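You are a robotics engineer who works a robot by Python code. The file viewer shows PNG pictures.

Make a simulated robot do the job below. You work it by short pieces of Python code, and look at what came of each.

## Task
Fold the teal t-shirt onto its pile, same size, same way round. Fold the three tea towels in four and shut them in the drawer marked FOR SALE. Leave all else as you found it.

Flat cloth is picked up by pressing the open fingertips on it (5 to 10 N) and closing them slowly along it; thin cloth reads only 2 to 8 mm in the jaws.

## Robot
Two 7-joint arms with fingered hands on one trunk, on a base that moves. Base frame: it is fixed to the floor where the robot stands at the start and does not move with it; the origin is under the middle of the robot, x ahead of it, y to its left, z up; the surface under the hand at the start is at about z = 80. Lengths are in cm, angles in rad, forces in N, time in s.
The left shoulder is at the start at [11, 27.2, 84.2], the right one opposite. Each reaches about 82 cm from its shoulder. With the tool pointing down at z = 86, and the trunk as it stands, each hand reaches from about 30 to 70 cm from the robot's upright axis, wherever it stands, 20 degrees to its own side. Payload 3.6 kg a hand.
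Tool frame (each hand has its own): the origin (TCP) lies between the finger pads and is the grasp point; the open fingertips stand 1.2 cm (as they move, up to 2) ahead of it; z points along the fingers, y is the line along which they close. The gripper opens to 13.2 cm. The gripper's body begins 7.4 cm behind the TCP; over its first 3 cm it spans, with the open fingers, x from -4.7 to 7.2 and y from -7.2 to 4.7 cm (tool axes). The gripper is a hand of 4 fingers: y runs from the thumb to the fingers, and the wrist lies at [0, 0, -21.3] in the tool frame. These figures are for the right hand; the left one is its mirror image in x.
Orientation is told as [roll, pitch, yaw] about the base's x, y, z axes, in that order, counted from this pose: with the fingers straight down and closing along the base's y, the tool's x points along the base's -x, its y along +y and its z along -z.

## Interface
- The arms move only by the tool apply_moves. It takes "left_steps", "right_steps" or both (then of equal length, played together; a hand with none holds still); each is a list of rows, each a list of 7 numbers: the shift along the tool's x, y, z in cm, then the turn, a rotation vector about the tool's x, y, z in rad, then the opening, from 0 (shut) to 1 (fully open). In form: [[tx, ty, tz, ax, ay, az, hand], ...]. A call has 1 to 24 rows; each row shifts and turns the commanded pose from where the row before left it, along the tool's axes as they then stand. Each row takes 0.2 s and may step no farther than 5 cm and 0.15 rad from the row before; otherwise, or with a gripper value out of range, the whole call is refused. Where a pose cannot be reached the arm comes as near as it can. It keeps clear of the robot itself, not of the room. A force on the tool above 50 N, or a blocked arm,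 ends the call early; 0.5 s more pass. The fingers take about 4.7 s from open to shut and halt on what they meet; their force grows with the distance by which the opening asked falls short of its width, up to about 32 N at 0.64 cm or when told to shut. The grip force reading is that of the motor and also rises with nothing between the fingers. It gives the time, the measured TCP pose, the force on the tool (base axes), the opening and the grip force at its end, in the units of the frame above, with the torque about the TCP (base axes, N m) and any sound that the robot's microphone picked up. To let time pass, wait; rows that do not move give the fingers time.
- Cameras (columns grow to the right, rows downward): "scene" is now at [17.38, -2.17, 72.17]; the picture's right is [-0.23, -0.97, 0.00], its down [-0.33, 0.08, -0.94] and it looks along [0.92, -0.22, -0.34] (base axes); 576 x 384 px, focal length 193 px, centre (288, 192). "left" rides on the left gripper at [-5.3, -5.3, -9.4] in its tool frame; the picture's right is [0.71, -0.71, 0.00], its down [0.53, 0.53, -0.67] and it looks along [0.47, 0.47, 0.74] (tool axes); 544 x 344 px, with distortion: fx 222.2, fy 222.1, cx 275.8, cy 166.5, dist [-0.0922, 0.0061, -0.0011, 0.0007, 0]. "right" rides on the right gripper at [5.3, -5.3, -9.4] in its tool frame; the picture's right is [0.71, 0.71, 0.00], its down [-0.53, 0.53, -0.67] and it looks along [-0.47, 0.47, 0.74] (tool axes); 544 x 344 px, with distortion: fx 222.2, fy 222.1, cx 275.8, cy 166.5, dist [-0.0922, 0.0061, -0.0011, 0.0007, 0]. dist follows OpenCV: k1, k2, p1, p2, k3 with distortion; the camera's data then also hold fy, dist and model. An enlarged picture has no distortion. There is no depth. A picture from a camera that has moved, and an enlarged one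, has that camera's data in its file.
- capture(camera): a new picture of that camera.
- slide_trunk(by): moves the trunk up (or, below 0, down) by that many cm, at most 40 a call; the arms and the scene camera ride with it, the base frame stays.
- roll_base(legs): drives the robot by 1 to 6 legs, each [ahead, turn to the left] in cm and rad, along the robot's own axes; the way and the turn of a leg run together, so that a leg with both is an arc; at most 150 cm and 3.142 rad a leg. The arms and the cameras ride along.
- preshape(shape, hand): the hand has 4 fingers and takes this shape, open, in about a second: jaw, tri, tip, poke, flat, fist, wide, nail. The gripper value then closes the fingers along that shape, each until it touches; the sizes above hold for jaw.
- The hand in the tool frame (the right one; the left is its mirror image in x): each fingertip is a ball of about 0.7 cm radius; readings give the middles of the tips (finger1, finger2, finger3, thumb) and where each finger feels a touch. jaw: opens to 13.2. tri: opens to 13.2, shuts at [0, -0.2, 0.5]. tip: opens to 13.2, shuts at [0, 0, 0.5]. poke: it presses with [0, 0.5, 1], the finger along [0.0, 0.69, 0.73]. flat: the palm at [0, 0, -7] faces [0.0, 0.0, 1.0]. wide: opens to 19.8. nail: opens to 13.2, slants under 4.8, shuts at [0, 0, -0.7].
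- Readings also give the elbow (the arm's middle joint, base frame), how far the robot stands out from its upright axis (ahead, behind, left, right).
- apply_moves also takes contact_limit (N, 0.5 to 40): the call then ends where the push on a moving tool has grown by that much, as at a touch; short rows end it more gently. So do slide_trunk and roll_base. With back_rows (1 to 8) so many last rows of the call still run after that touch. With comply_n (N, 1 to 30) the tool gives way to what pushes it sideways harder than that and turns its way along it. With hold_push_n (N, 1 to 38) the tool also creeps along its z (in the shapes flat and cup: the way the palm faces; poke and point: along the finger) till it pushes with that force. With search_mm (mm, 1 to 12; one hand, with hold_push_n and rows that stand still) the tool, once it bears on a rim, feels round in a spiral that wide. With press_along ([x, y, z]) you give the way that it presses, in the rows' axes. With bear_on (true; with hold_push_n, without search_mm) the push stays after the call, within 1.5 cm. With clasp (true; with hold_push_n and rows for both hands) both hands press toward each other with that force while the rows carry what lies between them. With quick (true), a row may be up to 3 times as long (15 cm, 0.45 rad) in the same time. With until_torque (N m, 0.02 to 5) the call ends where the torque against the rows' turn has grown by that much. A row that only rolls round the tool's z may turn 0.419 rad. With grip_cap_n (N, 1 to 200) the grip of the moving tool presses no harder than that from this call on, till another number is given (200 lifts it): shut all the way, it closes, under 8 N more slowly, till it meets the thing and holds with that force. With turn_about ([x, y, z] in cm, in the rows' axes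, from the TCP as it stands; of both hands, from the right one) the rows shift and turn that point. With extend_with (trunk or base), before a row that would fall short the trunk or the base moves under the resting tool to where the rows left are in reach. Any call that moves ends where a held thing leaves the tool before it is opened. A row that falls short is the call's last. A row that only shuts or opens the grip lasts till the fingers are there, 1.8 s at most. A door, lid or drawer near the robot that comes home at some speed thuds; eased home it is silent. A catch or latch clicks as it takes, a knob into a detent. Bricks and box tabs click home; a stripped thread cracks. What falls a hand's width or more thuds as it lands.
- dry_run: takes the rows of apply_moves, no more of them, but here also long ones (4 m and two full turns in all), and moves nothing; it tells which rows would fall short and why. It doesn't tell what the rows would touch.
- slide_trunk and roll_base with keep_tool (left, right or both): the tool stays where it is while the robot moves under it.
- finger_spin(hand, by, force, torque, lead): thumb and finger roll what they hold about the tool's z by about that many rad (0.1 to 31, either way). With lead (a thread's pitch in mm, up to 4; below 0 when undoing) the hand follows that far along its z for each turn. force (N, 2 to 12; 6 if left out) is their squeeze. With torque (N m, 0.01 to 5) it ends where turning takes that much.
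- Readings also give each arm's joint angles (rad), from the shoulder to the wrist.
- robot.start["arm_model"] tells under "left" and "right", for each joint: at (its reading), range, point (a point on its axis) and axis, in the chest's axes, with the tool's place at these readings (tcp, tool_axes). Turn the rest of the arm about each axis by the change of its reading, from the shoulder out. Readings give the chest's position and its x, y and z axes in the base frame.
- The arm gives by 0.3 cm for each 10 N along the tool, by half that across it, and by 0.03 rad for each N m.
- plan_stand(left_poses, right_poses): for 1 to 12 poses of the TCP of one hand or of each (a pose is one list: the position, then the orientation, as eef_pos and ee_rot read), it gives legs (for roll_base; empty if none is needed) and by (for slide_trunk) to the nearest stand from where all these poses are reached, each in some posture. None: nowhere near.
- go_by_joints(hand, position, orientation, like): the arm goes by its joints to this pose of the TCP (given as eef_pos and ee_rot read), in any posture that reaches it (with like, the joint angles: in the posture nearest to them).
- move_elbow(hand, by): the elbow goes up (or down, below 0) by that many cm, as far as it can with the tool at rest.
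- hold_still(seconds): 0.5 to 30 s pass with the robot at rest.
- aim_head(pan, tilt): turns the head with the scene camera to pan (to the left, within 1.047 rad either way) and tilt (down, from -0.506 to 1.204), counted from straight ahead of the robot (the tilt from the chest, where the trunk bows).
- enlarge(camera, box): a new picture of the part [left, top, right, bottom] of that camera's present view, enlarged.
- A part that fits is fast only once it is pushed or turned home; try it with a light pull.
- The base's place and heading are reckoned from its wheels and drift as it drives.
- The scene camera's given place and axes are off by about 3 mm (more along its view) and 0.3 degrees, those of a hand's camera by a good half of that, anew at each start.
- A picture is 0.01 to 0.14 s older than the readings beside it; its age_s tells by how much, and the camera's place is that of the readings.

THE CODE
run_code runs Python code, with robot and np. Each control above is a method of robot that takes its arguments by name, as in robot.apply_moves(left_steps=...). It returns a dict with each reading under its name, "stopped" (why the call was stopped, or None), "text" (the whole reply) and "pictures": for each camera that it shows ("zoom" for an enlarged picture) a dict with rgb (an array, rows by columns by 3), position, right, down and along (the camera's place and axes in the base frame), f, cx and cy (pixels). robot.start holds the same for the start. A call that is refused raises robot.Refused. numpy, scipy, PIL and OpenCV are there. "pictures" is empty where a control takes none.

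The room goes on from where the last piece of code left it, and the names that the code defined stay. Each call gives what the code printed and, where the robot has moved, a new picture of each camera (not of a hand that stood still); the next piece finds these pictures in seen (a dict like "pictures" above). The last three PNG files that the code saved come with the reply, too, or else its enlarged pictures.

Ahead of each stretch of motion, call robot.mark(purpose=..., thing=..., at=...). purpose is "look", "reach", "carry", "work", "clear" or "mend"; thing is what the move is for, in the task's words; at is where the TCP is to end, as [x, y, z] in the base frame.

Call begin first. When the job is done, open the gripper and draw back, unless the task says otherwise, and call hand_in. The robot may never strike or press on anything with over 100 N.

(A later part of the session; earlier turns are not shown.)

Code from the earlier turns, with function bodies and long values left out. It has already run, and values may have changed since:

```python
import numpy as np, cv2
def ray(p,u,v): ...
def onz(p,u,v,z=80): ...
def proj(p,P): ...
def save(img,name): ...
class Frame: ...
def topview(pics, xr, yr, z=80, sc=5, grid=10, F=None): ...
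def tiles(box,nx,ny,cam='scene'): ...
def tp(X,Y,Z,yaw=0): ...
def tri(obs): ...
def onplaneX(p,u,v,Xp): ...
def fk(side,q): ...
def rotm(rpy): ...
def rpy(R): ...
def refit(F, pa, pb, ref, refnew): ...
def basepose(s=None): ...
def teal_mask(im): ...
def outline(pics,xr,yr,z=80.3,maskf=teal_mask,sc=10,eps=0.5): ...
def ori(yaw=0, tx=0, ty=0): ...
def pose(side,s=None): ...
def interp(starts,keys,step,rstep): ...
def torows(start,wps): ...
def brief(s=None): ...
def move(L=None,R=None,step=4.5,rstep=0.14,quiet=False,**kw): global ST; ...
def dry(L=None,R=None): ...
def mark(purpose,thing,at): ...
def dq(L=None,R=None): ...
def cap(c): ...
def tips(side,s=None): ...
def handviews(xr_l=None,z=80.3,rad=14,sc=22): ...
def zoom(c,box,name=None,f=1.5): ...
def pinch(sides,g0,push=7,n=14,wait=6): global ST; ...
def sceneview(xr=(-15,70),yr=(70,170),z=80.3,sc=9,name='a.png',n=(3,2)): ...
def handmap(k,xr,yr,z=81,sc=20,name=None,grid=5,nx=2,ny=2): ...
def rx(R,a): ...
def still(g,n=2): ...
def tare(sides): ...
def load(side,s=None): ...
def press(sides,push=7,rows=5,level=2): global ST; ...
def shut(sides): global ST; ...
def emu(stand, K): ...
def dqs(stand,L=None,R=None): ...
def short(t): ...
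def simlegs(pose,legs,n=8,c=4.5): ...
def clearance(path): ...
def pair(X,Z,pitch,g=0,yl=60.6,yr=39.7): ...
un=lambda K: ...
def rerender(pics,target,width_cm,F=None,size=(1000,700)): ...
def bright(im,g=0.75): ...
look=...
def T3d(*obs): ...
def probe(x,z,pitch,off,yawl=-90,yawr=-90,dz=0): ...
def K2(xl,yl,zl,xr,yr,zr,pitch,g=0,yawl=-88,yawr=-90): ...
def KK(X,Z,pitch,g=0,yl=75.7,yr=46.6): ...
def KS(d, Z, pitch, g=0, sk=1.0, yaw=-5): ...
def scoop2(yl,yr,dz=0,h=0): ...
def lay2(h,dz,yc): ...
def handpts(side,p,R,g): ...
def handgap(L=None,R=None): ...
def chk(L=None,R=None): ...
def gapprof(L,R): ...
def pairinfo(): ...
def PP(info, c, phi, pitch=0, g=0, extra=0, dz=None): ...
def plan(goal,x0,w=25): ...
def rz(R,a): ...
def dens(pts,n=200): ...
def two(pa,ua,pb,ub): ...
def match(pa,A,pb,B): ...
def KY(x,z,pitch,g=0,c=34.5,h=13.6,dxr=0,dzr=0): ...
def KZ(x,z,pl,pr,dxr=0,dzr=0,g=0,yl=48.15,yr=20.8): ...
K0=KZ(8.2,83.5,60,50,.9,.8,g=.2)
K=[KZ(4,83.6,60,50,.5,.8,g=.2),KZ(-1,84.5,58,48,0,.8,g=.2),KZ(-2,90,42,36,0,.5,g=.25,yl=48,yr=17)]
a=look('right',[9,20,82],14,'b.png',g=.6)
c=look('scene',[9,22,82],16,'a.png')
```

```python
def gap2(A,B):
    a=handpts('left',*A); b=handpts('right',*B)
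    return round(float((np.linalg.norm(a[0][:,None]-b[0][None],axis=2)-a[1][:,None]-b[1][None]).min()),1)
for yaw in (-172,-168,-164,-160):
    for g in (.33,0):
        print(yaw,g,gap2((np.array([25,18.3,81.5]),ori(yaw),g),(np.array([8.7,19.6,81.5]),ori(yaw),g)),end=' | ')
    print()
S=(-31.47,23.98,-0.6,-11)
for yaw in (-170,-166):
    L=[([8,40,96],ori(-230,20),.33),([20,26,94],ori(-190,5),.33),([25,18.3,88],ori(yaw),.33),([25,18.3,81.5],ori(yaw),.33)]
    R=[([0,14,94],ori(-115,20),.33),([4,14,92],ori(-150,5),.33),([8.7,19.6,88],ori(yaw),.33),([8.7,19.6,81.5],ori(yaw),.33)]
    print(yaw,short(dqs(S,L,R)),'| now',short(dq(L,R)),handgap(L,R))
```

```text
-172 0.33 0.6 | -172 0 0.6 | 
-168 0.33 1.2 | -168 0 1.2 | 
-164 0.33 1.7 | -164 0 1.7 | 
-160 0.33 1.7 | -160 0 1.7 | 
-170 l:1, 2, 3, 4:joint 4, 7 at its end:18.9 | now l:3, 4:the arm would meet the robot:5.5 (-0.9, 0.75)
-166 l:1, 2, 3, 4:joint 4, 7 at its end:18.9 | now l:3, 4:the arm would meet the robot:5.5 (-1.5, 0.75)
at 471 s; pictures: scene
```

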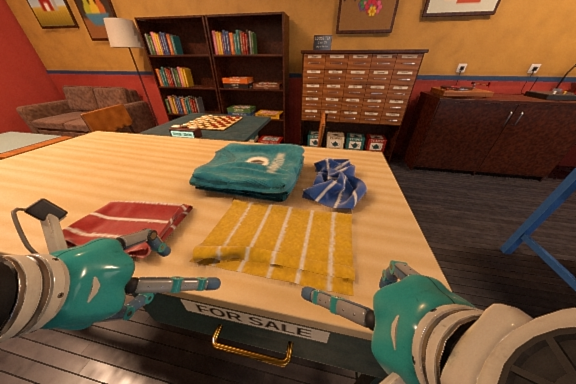

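```python
yaw=-166
for nm,L in {'a':[([8,45,96],ori(-265,30),.33),([15,38,99],ori(-230,15),.33),([22,26,100],ori(-190,5),.33),([25,18.3,99],ori(yaw),.33),([25,18.3,92.5],ori(yaw),.33)],
 'b':[([10,44,94],ori(-260,25),.33),([18,34,97],ori(-215,8),.33),([25,18.3,99],ori(yaw),.33),([25,18.3,92.5],ori(yaw),.33)]}.items():
    print(nm,short(dq(L,None)))
print(dq(L,None))
R=[([1,13,94],ori(-105,22),.33),([3,10,97],ori(-135,8),.33),([7,12,99],ori(yaw),.33),([8.7,19.6,99],ori(yaw),.33),([8.7,19.6,92.5],ori(yaw),.33)]
print(short(dq(None,R)))
print([ (j['range']) for j in robot.start['arm_model']['left']['joints']] if 'joints' in robot.start['arm_model']['left'] else robot.start['arm_model']['left'])
```

```text
a l:4, 5:the arm would meet the robot:2.9
b l:3, 4:the arm would meet the robot:4.8
left hand would fall short: row 3, 4 (row 3: the arm would meet the robot's body; short by 4.8 cm and 0.244 rad; no clear posture reaches the last pose from here; it does with the base 10.0 cm ahead and 0.0 to the left; it does with the tool turned by [-0.524, -0.052, 0.0] rad about the base axes; with extend_with the robot looks for a place from which the rows are in reach)
OK
{'at': [2.4398, 1.32697, -1.67901, 1.66679, 2.10539, -1.69995, 2.38848], 'range': [[-1.15192, 2.96706], [-0.40143, 2.56563], [-2.56563, 2.56563], [0.03491, 2.51327], [-2.86234, 2.86234], [-2.00713, 2.00713], [-3.00197, 3.00197]], 'point': [[1.86, 21.46, 0.12], [3.15, 27.21, 3.51], [6.27, 33.77, 9.41], [15.39, 47.15, 24.36], [22.03, 42.29, 29.44], [33.71, 28.06, 36.11], [35.48, 28.05, 30.9]], 'axis': [[0.0004, -0.9553, -0.2955], [-0.7644, -0.1908, 0.6159], [-0.3333, -0.7008, -0.6307], [0.7003, 0.2639, -0.6633], [-0.5964, 0.7269, -0.3405], [-0.6943, -0.68, -0.2355], [-0.3224, 0.0015, 0.9466]], 'slides': [False, False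, False, False, False, False, False], 'tcp': [40.58, 28.03, 15.96], 'tool_axes': [[-0.9466, 0.0052, -0.3225], [0.0054, 1.0, 0.0003], [0.3224, -0.0015, -0.9466]]}
at 471 s; pictures: scene
```

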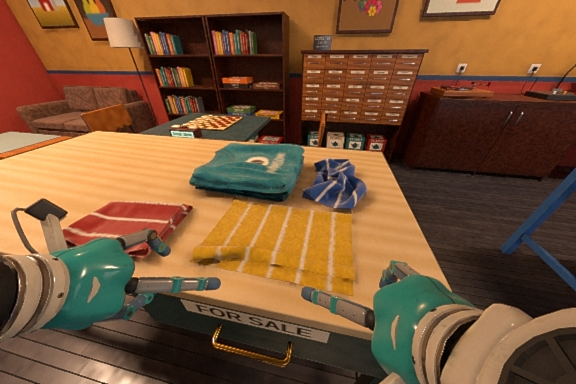

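```python
b=basepose()
pre=[([8,45,96],ori(-265,30),.33),([14,38,99],ori(-230,15),.33)]
preR=[([1,13,94],ori(-105,22),.33),([3,10,97],ori(-135,8),.33)]
for a,t,dz in [(0,-10,-11),(0,-15,-11),(3,-10,-11),(3,-15,-11),(6,-10,-11),(6,-15,0),(6,-10,-5),(0,-20,-11),(3,-20,-5)]:
    e=simlegs(tuple(b),[[a,np.radians(t)]]); S=(e[-1][0],e[-1][1],np.degrees(e[-1][2]),dz)
    L=pre+emu(S,[([25,18.3,88],ori(yaw),.33),([25,18.3,81.5],ori(yaw),.33)])
    R=preR+emu(S,[([8.7,19.6,88],ori(yaw),.33),([8.7,19.6,81.5],ori(yaw),.33)])
    print(a,t,dz,np.round(S,1),clearance(e),short(dq(L,R)))
```

```text
0 -10 -11 [-31.4  24.8 -10.5 -11. ] (np.float64(8.4), np.float64(31.4)) OK
0 -15 -11 [-31.3  25.1 -15.5 -11. ] (np.float64(8.6), np.float64(31.3)) OK
3 -10 -11 [-28.4  24.5 -10.5 -11. ] (np.float64(7.4), np.float64(28.4)) OK
3 -15 -11 [-28.3  24.7 -15.5 -11. ] (np.float64(8.2), np.float64(28.3)) OK
6 -10 -11 [-25.4  24.2 -10.5 -11. ] (np.float64(4.4), np.float64(25.4)) OK
6 -15 0 [-25.4  24.3 -15.5   0. ] (np.float64(5.2), np.float64(25.4)) OK
6 -10 -5 [-25.4  24.2 -10.5  -5. ] (np.float64(4.4), np.float64(25.4)) OK
0 -20 -11 [-31.2  25.5 -20.5 -11. ] (np.float64(8.8), np.float64(31.2)) OK
3 -20 -5 [-28.2  25.  -20.5  -5. ] (np.float64(8.4), np.float64(28.2)) OK
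at 471 s; pictures: scene
```

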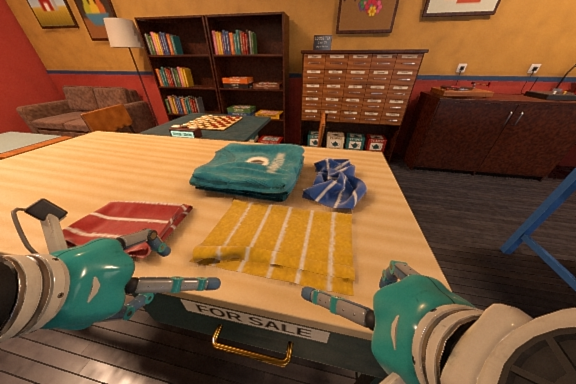

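```python
mark('reach','yellow tea towel',[25,18.3,82])
ST=robot.roll_base(legs=[[6,float(np.radians(-15))]]); brief()
sceneview((-5,40),(-5,55),z=80.4,sc=16,name='b.png')
```

```text
L [ 9.05 39.41 90.02] z [ 0.65 -0.17 -0.74] y [-0.72  0.2  -0.67] F [0.28 0.04 0.1 ] w 3.15 gf 0.0 q [-0.19  0.71 -0.75  2.51 -0.24 -1.41 -2.19]
R [ 0.94  9.53 90.44] z [ 0.57 -0.15 -0.81] y [ 0.78 -0.21  0.59] F [ 0.9  -0.29 -0.3 ] w 3.15 gf 0.0 q [ 1.45  0.25 -1.99  2.25  0.58 -1.65  2.52]
base [-25.7   24.1   -0.27] chest z 125.72 t 473.1 stopped None
at 473 s; pictures: scene, right, left, b.png
```

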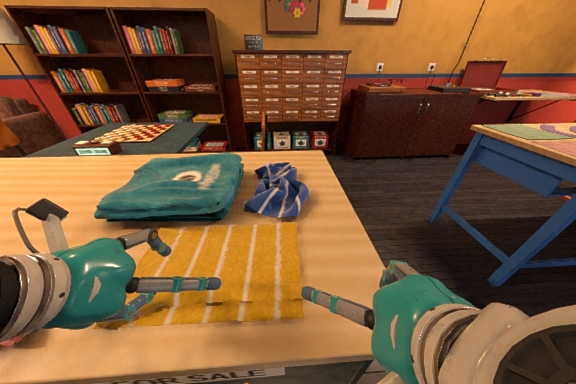

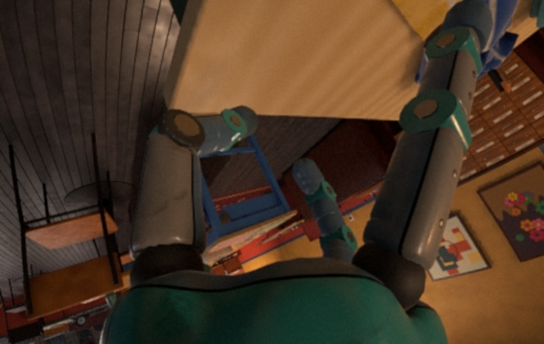

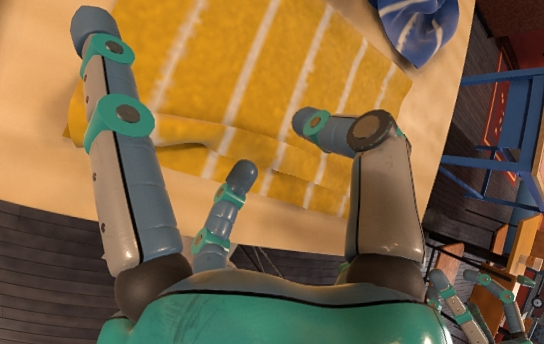

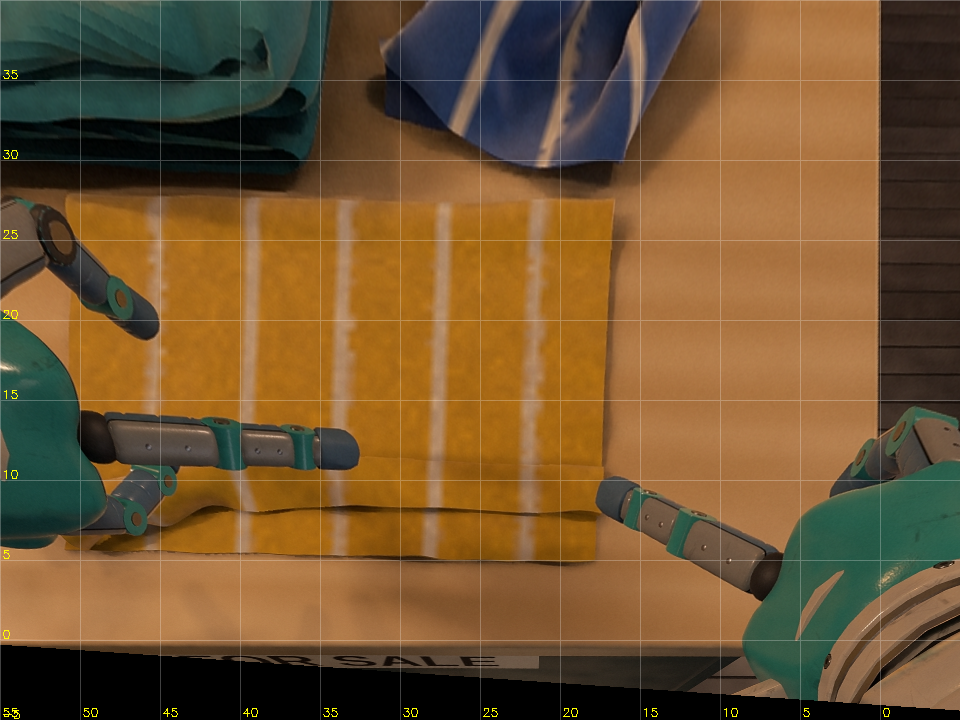

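```python
RL=rx(ori(-166),.028); RR=rx(ori(-166),.035)
L=[([17,36,93],ori(-265,25),.31),([22,28,93],ori(-215,8),.31),([24.7,18.5,89],RL,.31),([24.7,18.5,86],RL,.31)]
R=[([3,8,92],ori(-130,15),.31),([5,9,91],ori(-160,3),.31),([7,15,89],RR,.31),([8.6,20,86],RR,.31)]
if chk(L,R):
    move(L,R)
    save(handviews(z=80.5,rad=9,sc=30),'a.png')
    v=look('scene',[16,18,83],40,'b.png')
```

```text
reach OK | hand gap (-0.4, 0.83)
at 473 s; pictures: scene
```

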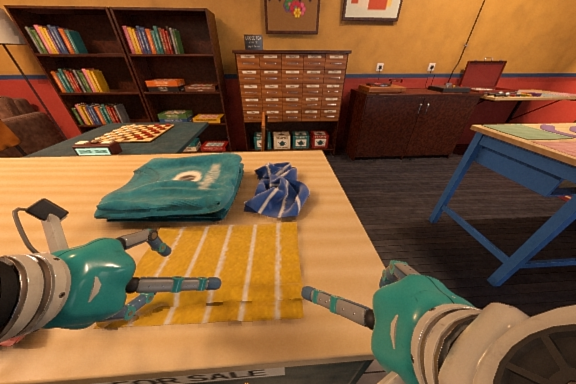

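```python
L=[([17,35,93],ori(-255,22),.31),([23,24,92],ori(-195,4),.31),([24.7,18.7,89],RL,.31),([24.7,18.5,87.5],RL,.31),([24.7,18.5,86],RL,.31)]
R=[([1.5,9,92],ori(-125,15),.31),([2,12,91],ori(-155,3),.31),([3,17.5,89],RR,.31),([5,20.3,87.5],RR,.31),([8.6,20,86],RR,.31)]
if chk(L,R):
    move(L,R)
    save(handviews(z=80.5,rad=9,sc=30),'a.png')
    v=look('scene',[16,18,83],40,'b.png')
```

```text
reach OK | hand gap (1.0, 0.74)
L [24.72 18.43 86.  ] z [-0.01  0.03 -1.  ] y [ 0.24 -0.97 -0.03] F [0.32 0.26 0.2 ] w 3.91 gf 0.1 q [ 0.81  0.05 -0.54  1.09  0.47 -1.74 -0.37]
R [ 8.64 19.98 85.99] z [-0.01  0.04 -1.  ] y [ 0.24 -0.97 -0.04] F [ 0.85 -0.87  0.2 ] w 3.91 gf 0.0 q [ 1.25  0.14 -1.55  1.47  1.25 -1.28  2.67]
base [-25.7   24.1   -0.27] chest z 125.81 t 477.5 stopped None
   > left joints allow a turn about the tool's z of: [2.967, -1.745]
   > right joints allow a turn about the tool's z of: [0.349, -5.585]
at 478 s; pictures: scene, right, left, a.png, b.png
```

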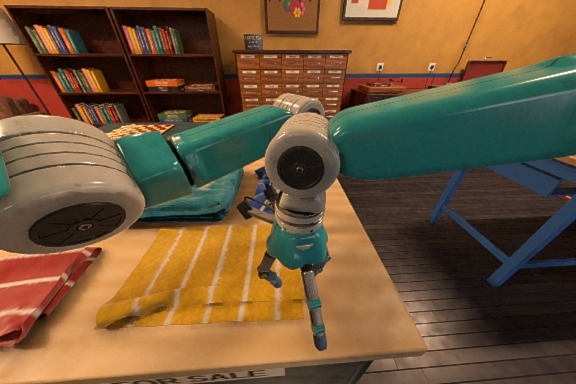

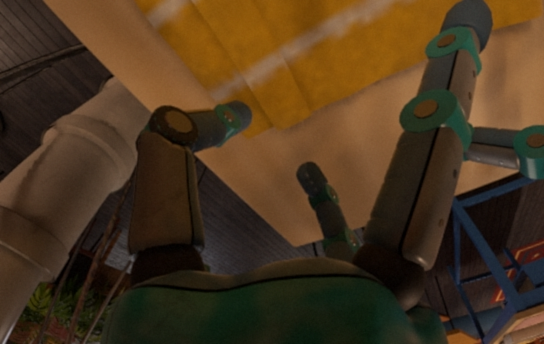

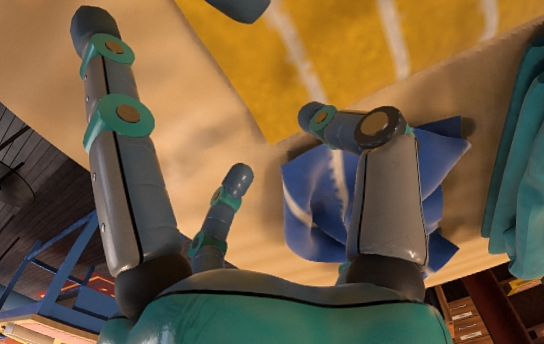

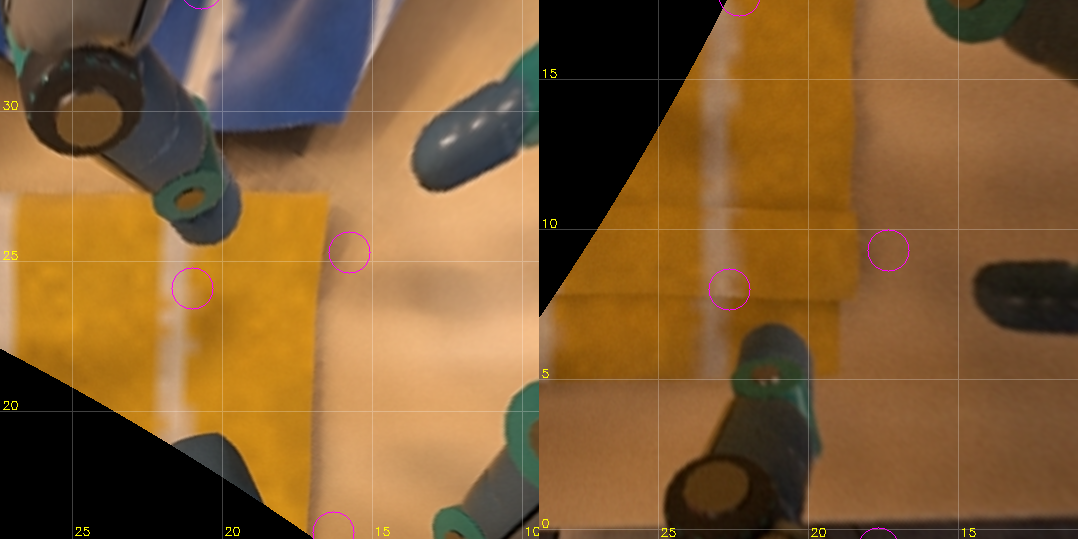

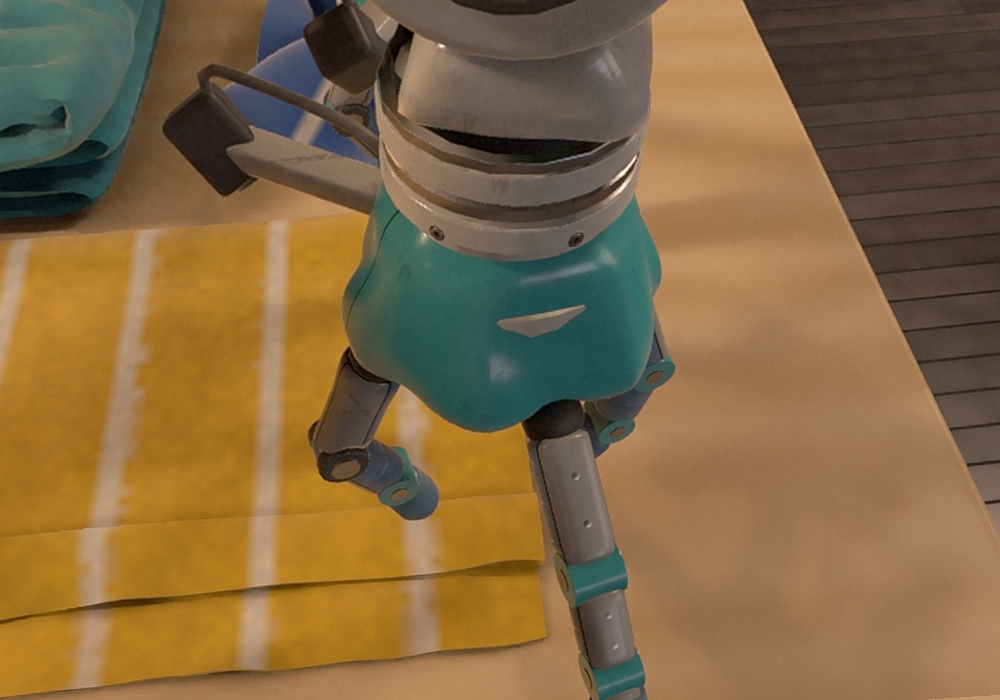

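```python
L=[([24.95,18.4,82.1],RL,.31)]*2; R=[([8.95,20,81.85],RR,.31)]*2
move(L,R,step=2.2,quiet=True)
tare(['left','right']); press(['left','right'],rows=5,push=6)
a=look('right',[9,20,81],12,'a.png',g=.6); b=look('left',[25,18.4,81],12,'b.png')
```

```text
press left f 4.6 y 1.67 x -0.86 h 2.7 z 81.43
 press right f 5.6 y -1.28 x -1.02 h 2.7 z 81.24
 press left f 4.7 y 0.13 x -0.46 h 2.7 z 81.44
 press right f 3.8 y -3.77 x -0.77 h 2.7 z 81.25
 press left f 5.2 y 0.10 x -0.74 h 2.7 z 81.47
 press right f 6.5 y -0.62 x -0.10 h 2.7 z 81.26
at 482 s; pictures: scene, right, left, a.png, b.png
```

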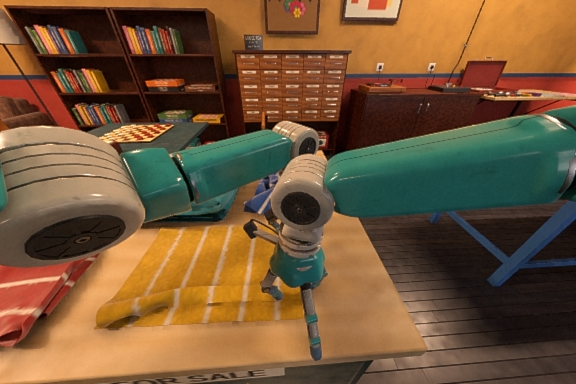

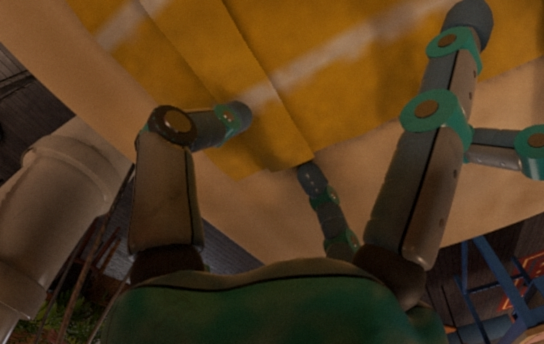

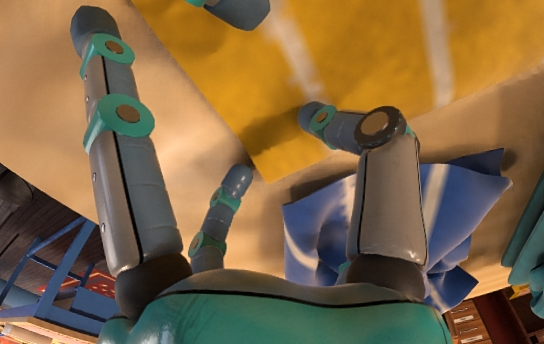

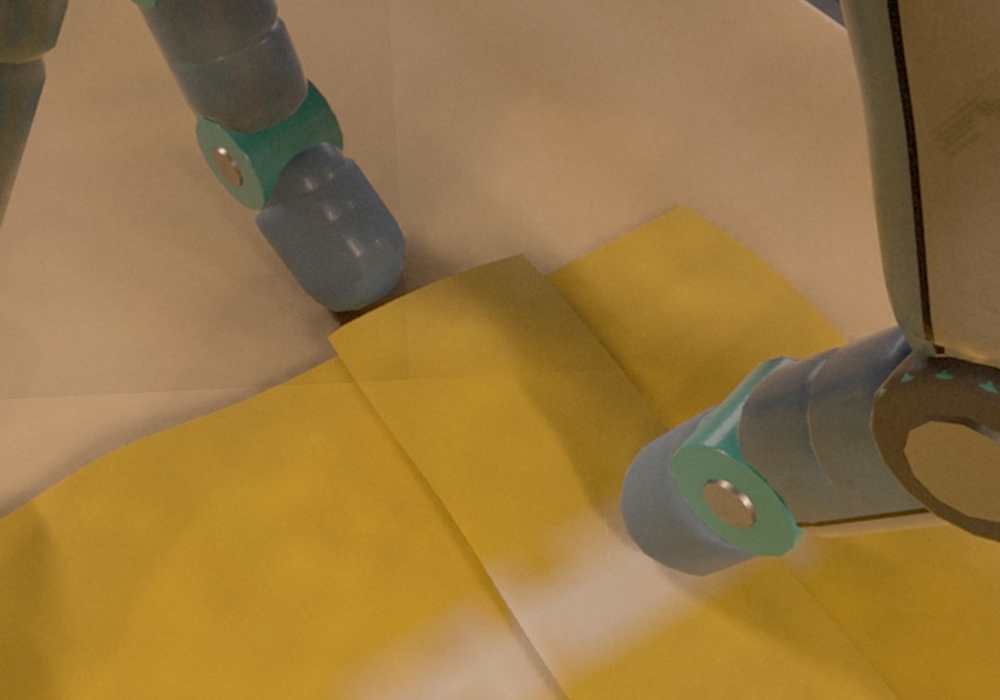

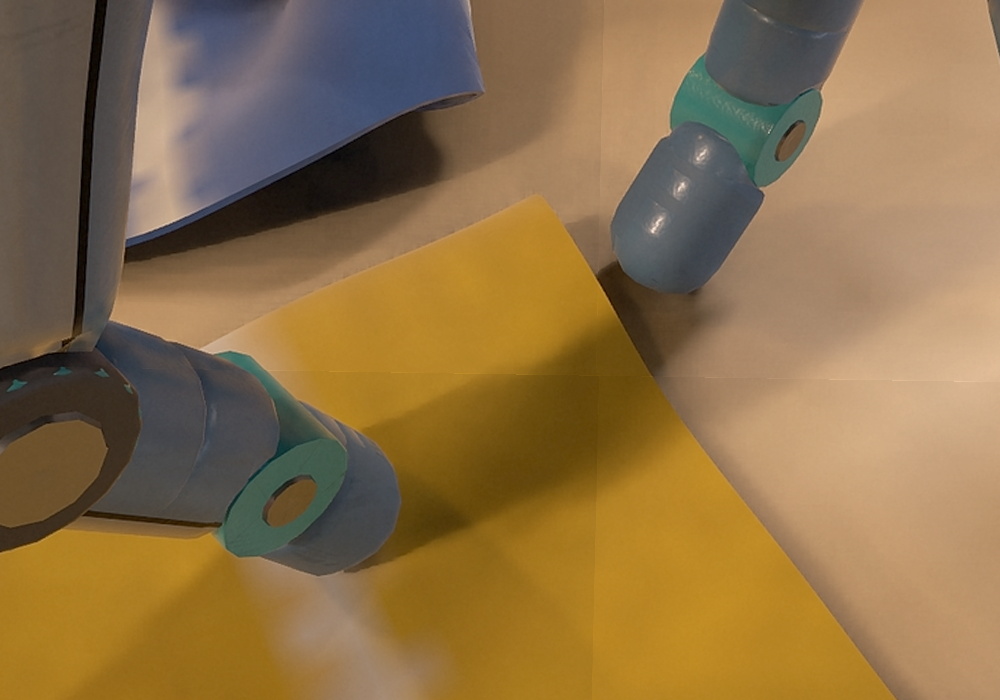

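```python
shut(['left','right'])
PI=pairinfo(); c0=PI['c'].copy(); ph=PI['phi']; print(c0,ph,PI['half'])
K=[PP(PI,c0+[0,.3,2.5],ph,0),PP(PI,c0+[-.3,2,7],ph,0)]
mark('work','yellow tea towel',c0+[-.3,2,7])
move(*un(K),step=2.3)
a=look('right',pose('right')[0]+[1,0,-2],16,'a.png',g=.6); b=look('left',pose('left')[0]+[-1,0,-2],16,'b.png'); v=look('scene',[10,24,84],36,'c.png')
```

```text
L [24.96 18.31 81.57] z [ 0.  0. -1.] y [ 0.24 -0.97  0.  ] F [-1.04 -0.23  7.9 ] w 0.11 gf 31.9 q [ 0.79  0.03 -0.56  0.97  0.45 -1.58 -0.41]
R [ 9.   20.04 81.25] z [-0.01  0.06 -1.  ] y [ 0.24 -0.97 -0.06] F [ 1.61 -0.68  4.5 ] w 0.46 gf 32.2 q [ 1.16  0.1  -1.58  1.34  1.19 -1.19  2.61]
base [-25.7   24.1   -0.27] chest z 125.81 t 484.7 stopped None
   > left_touch: [-, [-0.2, 0.35, 1.54], -, -]
   > left joints allow a turn about the tool's z of: [2.793, -1.92]
   > right joints allow a turn about the tool's z of: [0.698, -5.585]
left [[-8.4, -0.06, 0.02], [0.04, 0.32, 0.68], [8.53, 0.01, -0.19], [-0.07, -1.13, 0.55]]
right [[8.49, -0.03, -0.06], [0.04, 0.52, 0.45], [-8.39, -0.03, 0.1], [0.07, -1.15, 0.41]]
[16.98 19.17 81.41] -6.179013062221033 8.025241429390146
L [24.72 20.45 88.14] z [ 0.  0. -1.] y [ 0.24 -0.97 -0.  ] F [-0.54  0.27  0.1 ] w 0.11 gf 32.5 q [ 0.77  0.11 -0.52  1.26  0.49 -1.82 -0.36]
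R [ 8.75 22.04 88.08] z [-0.01  0.06 -1.  ] y [ 0.23 -0.97 -0.06] F [ 1.59 -0.54 -0.3 ] w 0.46 gf 31.2 q [ 1.26  0.11 -1.49  1.47  1.25 -1.32  2.69]
base [-25.7   24.1   -0.27] chest z 125.8 t 486.4 stopped None
   > left joints allow a turn about the tool's z of: [2.967, -1.745]
   > right joints allow a turn about the tool's z of: [0.349, -5.76]
at 486 s; pictures: scene, right, left, a.png, b.png, c.png
```

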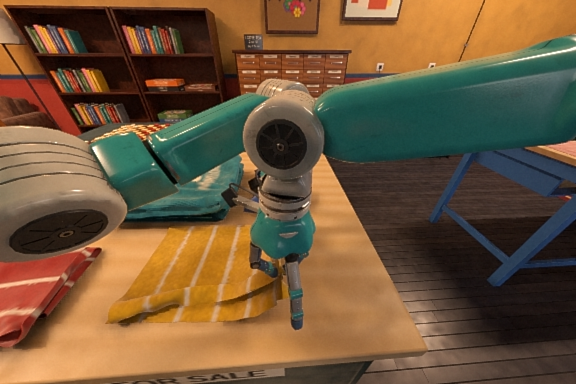

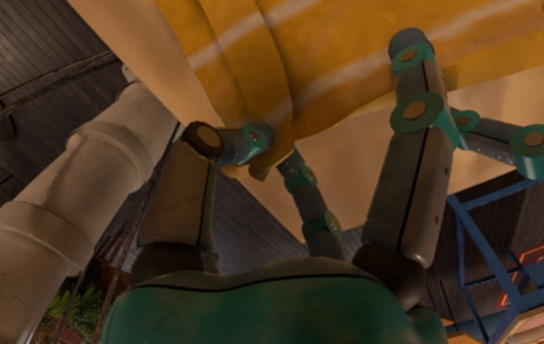

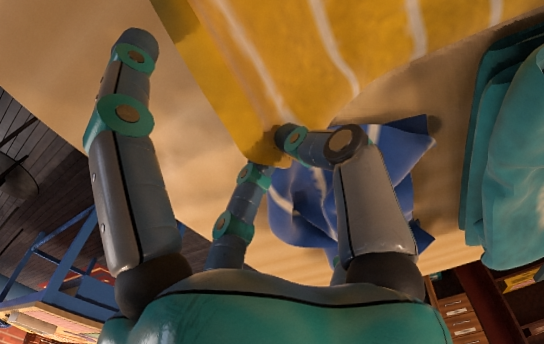

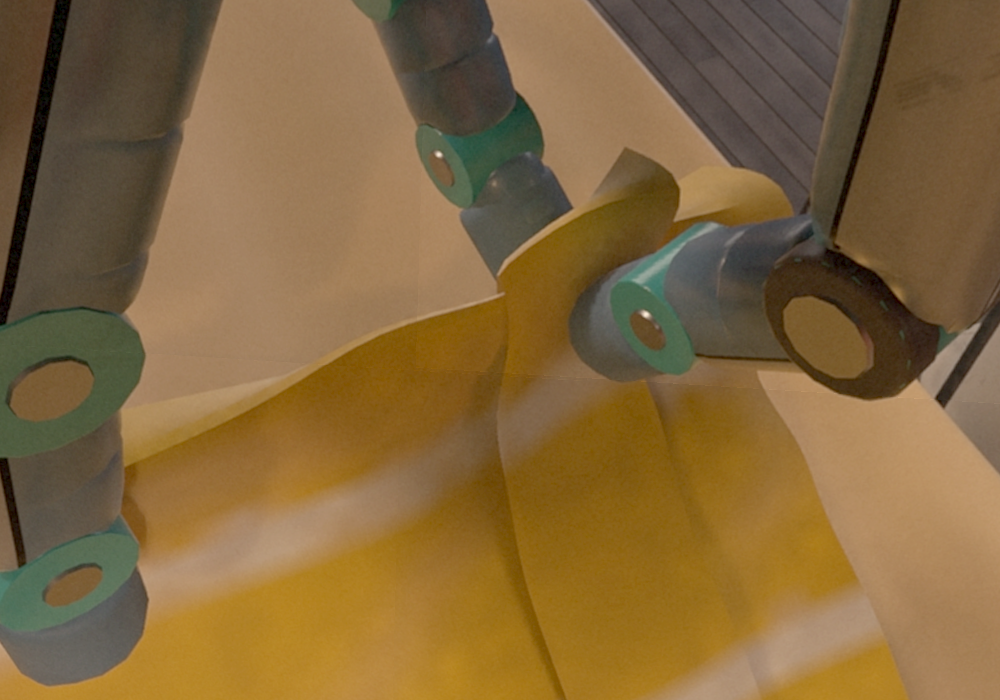

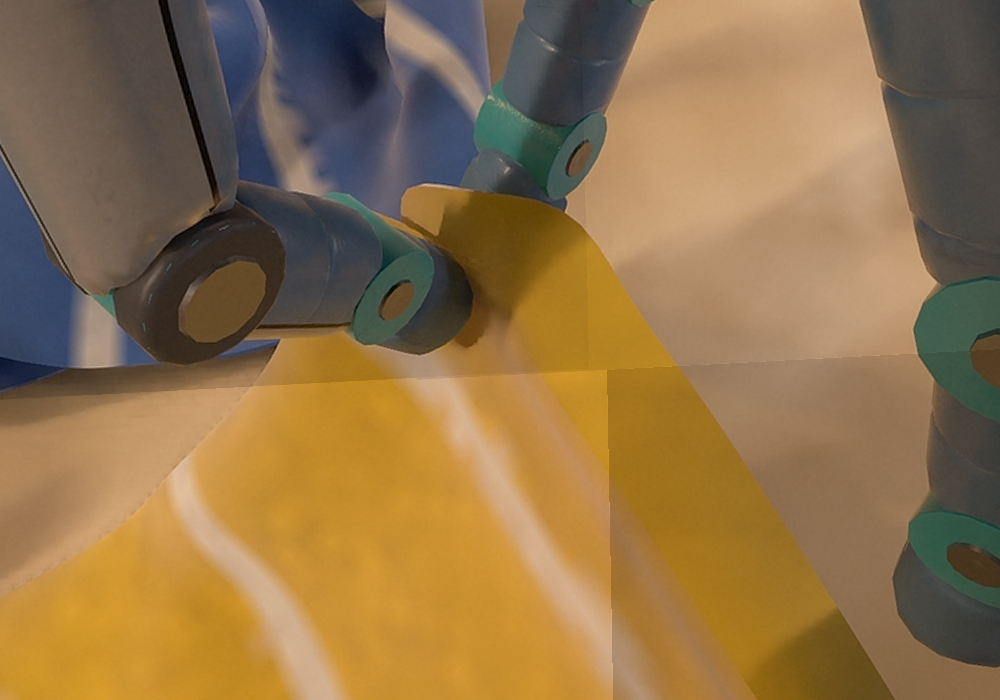

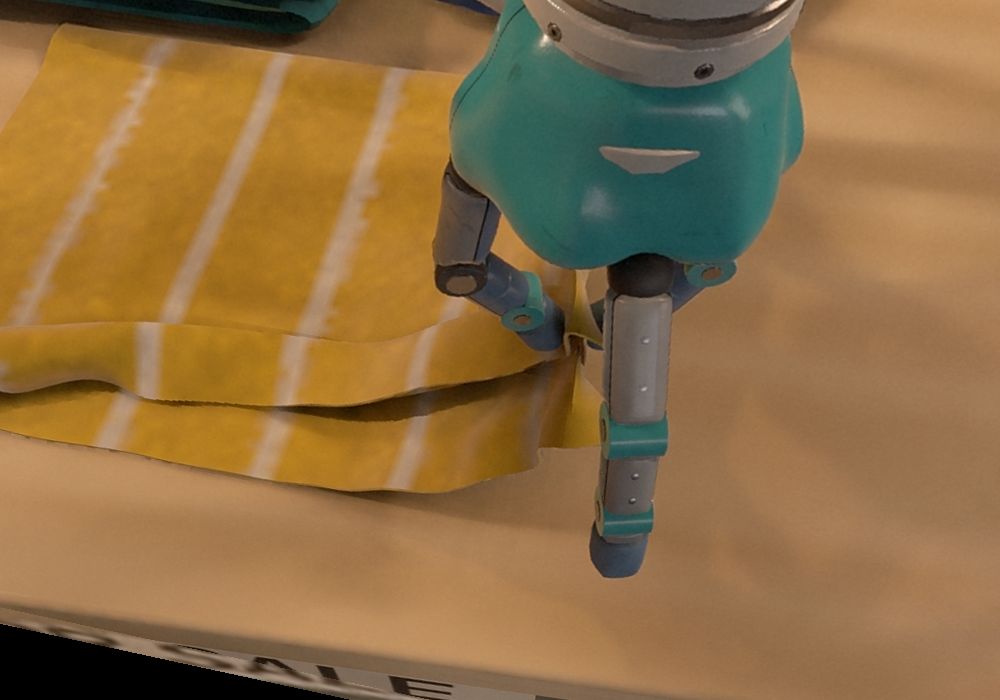

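```python
K=[PP(PI,[16.3,23,95],ph+2,2),PP(PI,[16,23.5,102],ph+6,4),PP(PI,[15.7,23.5,109],ph+12,6),PP(PI,[15.5,23.5,115],ph+20,8)]
ok=chk(*un(K))
b=basepose(); e=simlegs(tuple(b),[[-7,np.radians(40)]]); print(e[-1],clearance(e))
if ok:
    mark('work','yellow tea towel',[15.5,23.5,115])
    move(*un(K),step=3.5,rstep=.1)
    v=look('scene',[14,24,98],50,'a.png',size=(900,900))
```

```text
reach OK | hand gap (0.9, 0.0)
[-32.29  20.47   0.43] (np.float64(2.8), np.float64(26.6))
L [ 23.2   25.33 115.28] z [ 0.04 -0.13 -0.99] y [ 0.56 -0.82  0.13] F [-3.04 -0.25  0.  ] w 0.11 gf 31.2 q [ 1.24  0.66 -0.66  1.73  1.41 -1.96  0.48]
R [  7.72  21.55 114.8 ] z [ 0.01 -0.09 -1.  ] y [ 0.56 -0.83  0.07] F [3.36 0.01 0.  ] w 0.46 gf 31.3 q [ 1.78  0.23 -1.17  1.61  1.73 -1.73  2.46]
base [-25.7   24.1   -0.27] chest z 125.69 t 489.1 stopped None
   > left joints allow a turn about the tool's z of: [3.491, -2.443]
   > right joints allow a turn about the tool's z of: [0.524, -5.411]
at 490 s; pictures: scene, right, left, a.png
```

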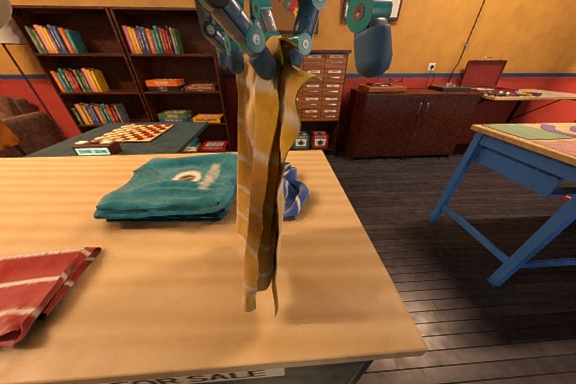

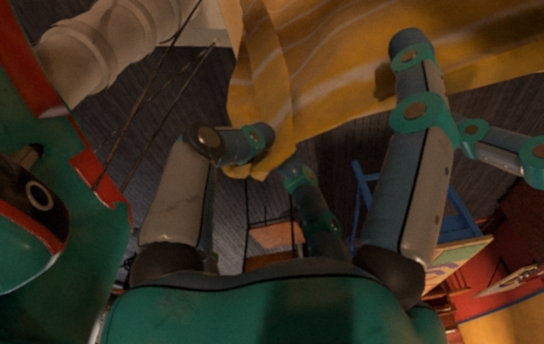

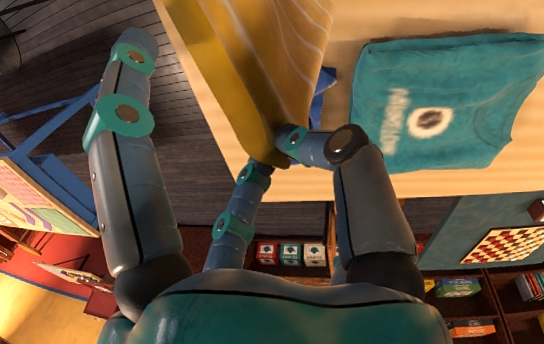

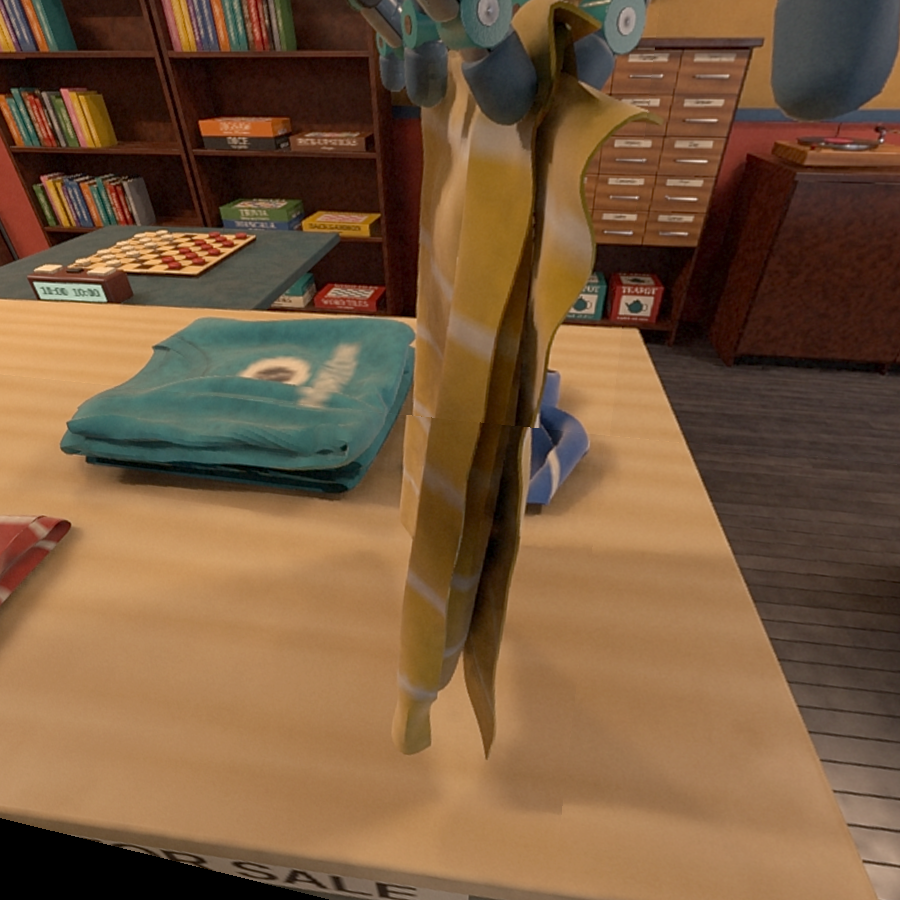

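```python
legs=[[-7,np.radians(8)],[0,np.radians(31)]]
e=simlegs(tuple(b),legs); print(e[-1],clearance(e))
mark('work','yellow tea towel',[5,42,115])
ST=robot.roll_base(legs=[[float(a),float(t)] for a,t in legs]); brief()
pi=pairinfo(); print(pi['phi'],pi['c'])
CY=45.7; E=-.15
K=[PP(PI,pi['c']+(np.array([-3,CY,115])-pi['c'])*t,pi['phi']+(90-pi['phi'])*t,8*(1-t),extra=E) for t in np.linspace(0,1,6)[1:]]
K2_=[PP(PI,[-3.2,CY,106],90,0,extra=E),PP(PI,[-3.2,CY,98],90,0,extra=E),PP(PI,[0,CY,95],90,5,extra=E),PP(PI,[5,CY,95],90,10,extra=E),PP(PI,[10.5,CY,96],90,18,extra=E),PP(PI,[15.5,CY,97.5],90,26,extra=E),PP(PI,[19.3,CY,98.7],90,32,extra=E)]
chk(*un(K+K2_))
```

```text
[-32.34  22.48   0.41] (np.float64(4.4), np.float64(26.6))
L [  5.48  54.35 115.18] z [ 0.11 -0.07 -0.99] y [ 0.95 -0.29  0.13] F [-1.39 -1.21  0.  ] w 0.11 gf 32.2 q [ 1.24  0.66 -0.66  1.73  1.41 -1.96  0.47]
R [ -4.2   41.66 114.73] z [ 0.06 -0.06 -1.  ] y [ 0.95 -0.29  0.07] F [ 2.06  1.96 -0.2 ] w 0.46 gf 31.8 q [ 1.78  0.22 -1.18  1.6   1.73 -1.73  2.46]
base [-31.6   22.3    0.41] chest z 125.7 t 492.7 stopped None
52.67252373071749 [  0.64  48.   114.96]
reach OK | hand gap (0.6, 0.05)
at 493 s; pictures: scene, right, left
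```

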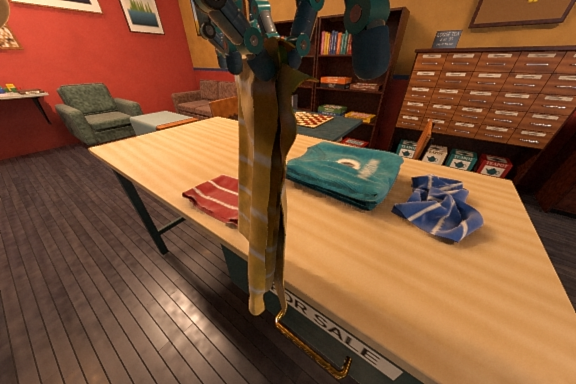

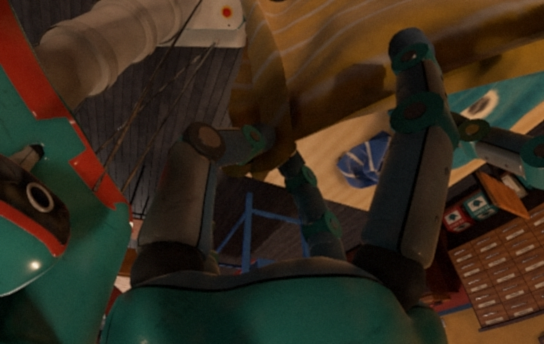

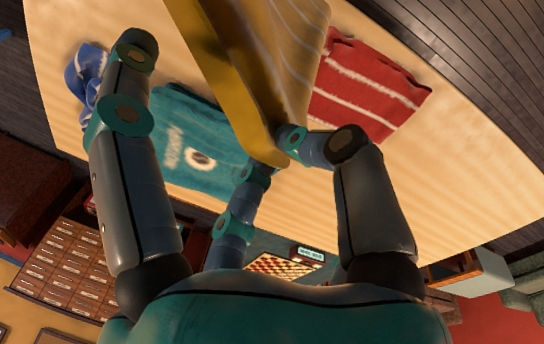

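```python
CY=46
K=[PP(PI,pi['c']+(np.array([-3,CY,114.5])-pi['c'])*t,pi['phi']+(90-pi['phi'])*t,8*(1-t),extra=-.1) for t in np.linspace(0,1,6)[1:]]
K2_=[PP(PI,[-3.4,CY,106],90,0,extra=E),PP(PI,[-3.4,CY,99],90,0,extra=E),PP(PI,[0,CY,96],90,5,extra=E),PP(PI,[5,CY,95.5],90,10,extra=E),PP(PI,[10.5,CY,96.3],90,18,extra=E),PP(PI,[15.5,CY,97.5],90,26,extra=E),PP(PI,[19.3,CY,98.7],90,32,extra=E)]
mark('work','yellow tea towel',[19.3,CY,98.7])
move(*un(K+K2_[:2]),step=3.5,rstep=.1,quiet=True)
if not ST['stopped']:
    move(*un(K2_[2:]),step=2.2)
v=look('scene',[8,CY,86],50,'a.png',size=(1000,800))
sceneview((-10,35),(22,68),z=80.5,sc=18,name='b.png')
```

```text
L [19.25 53.66 98.78] z [ 0.52 -0.   -0.85] y [0.8  0.34 0.49] F [-0.01 -3.22  0.1 ] w 0.15 gf 32.1 q [ 1.2   0.59 -1.18  1.48  0.94 -1.11  1.12]
R [19.24 38.12 98.44] z [ 0.48 -0.01 -0.88] y [0.83 0.34 0.45] F [0.89 3.57 0.  ] w 0.38 gf 32.1 q [ 1.51  0.4  -1.55  1.49  1.07 -1.44  1.56]
base [-31.6   22.3    0.41] chest z 125.55 t 499.6 stopped None
   > left joints allow a turn about the tool's z of: [4.538, -2.618]
   > right joints allow a turn about the tool's z of: [2.269, -4.712]
at 501 s; pictures: scene, right, left, a.png, b.png
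```

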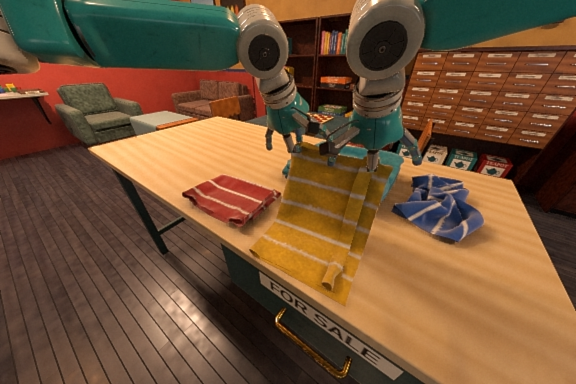

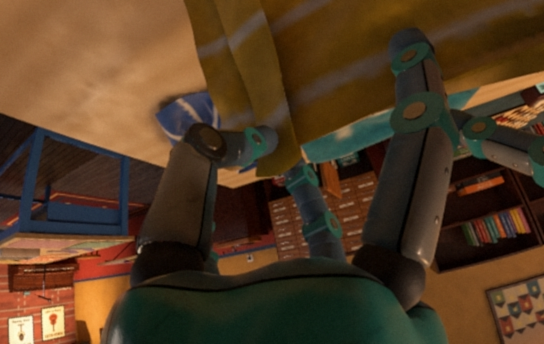

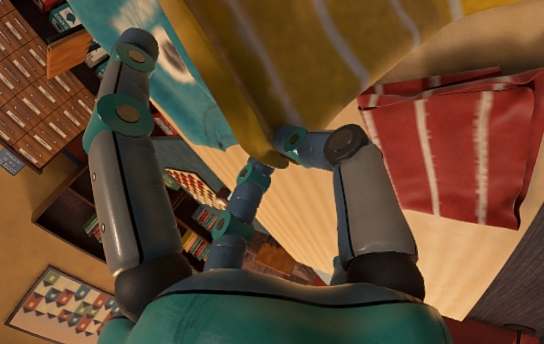

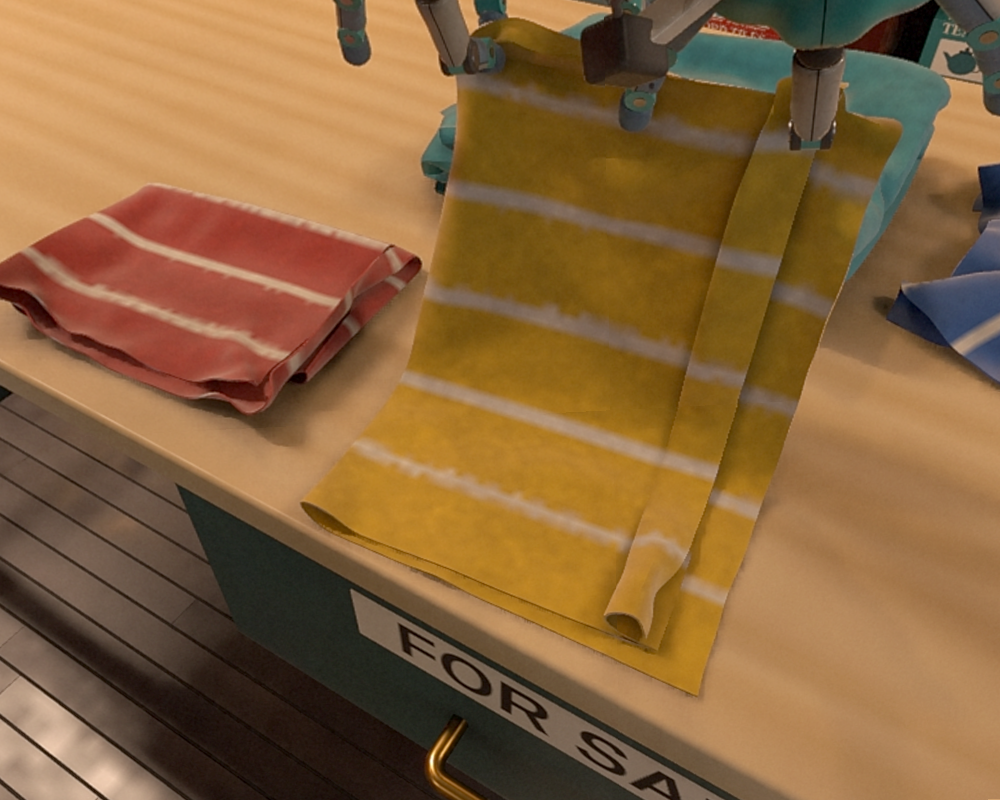

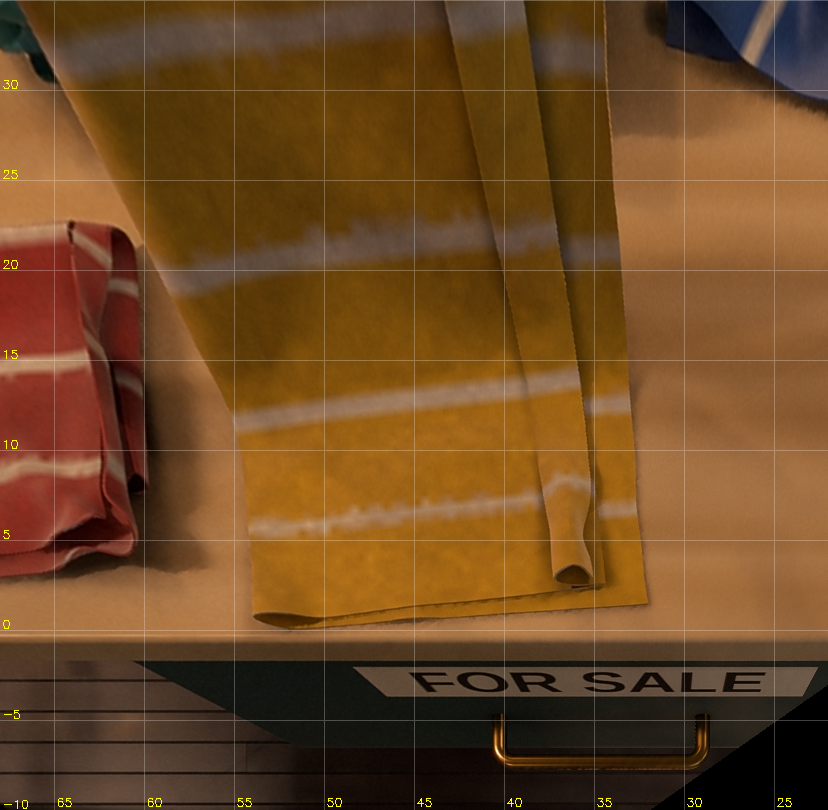

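```python
K=[PP(PI,[16.2,45.6,95.3],91,37,extra=E),PP(PI,[12,45.1,91.3],92.3,42,extra=E),PP(PI,[8.3,44.7,87.6],93.4,47,extra=E),PP(PI,[5.3,44.4,84.8],94,50,extra=E)]
if chk(*un(K)):
    for s,k in zip(('left','right'),K[-1]):
        P=handpts(s,*k); i=(P[0][:,2]-P[1]).argmin(); print(s,'lowest',np.round(P[0][i],1),P[1][i])
    mark('work','yellow tea towel',[5.3,44.4,84.8])
    move(*un(K),step=2.3)
    a=look('right',[5,36,82],20,'a.png',g=.6); b=look('left',[5,52,82],20,'b.png')
    sceneview((-10,35),(22,68),z=81.5,sc=18,name='c.png')
```

```text
reach OK | hand gap (0.7, 0.0)
left lowest [ 0.4 50.1 82.4] 1.0
right lowest [ 1.3 34.5 82.3] 1.0
L [ 4.81 52.19 84.97] z [ 0.77  0.06 -0.64] y [0.57 0.39 0.72] F [ 0.57 -2.77  0.  ] w 0.15 gf 31.8 q [ 0.62  0.71 -1.3   1.92 -0.09 -1.01  1.68]
R [ 5.79 36.58 84.75] z [ 0.72  0.04 -0.69] y [0.63 0.38 0.68] F [0.95 3.15 0.2 ] w 0.42 gf 32.0 q [ 1.28  0.04 -1.9   1.57  0.6  -1.65  2.09]
base [-31.6   22.3    0.41] chest z 125.64 t 503.3 stopped None
   > left joints allow a turn about the tool's z of: [6.109, -2.793]
   > right joints allow a turn about the tool's z of: [1.92, -1.222]
at 503 s; pictures: scene, right, left, a.png, b.png, c.png
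```

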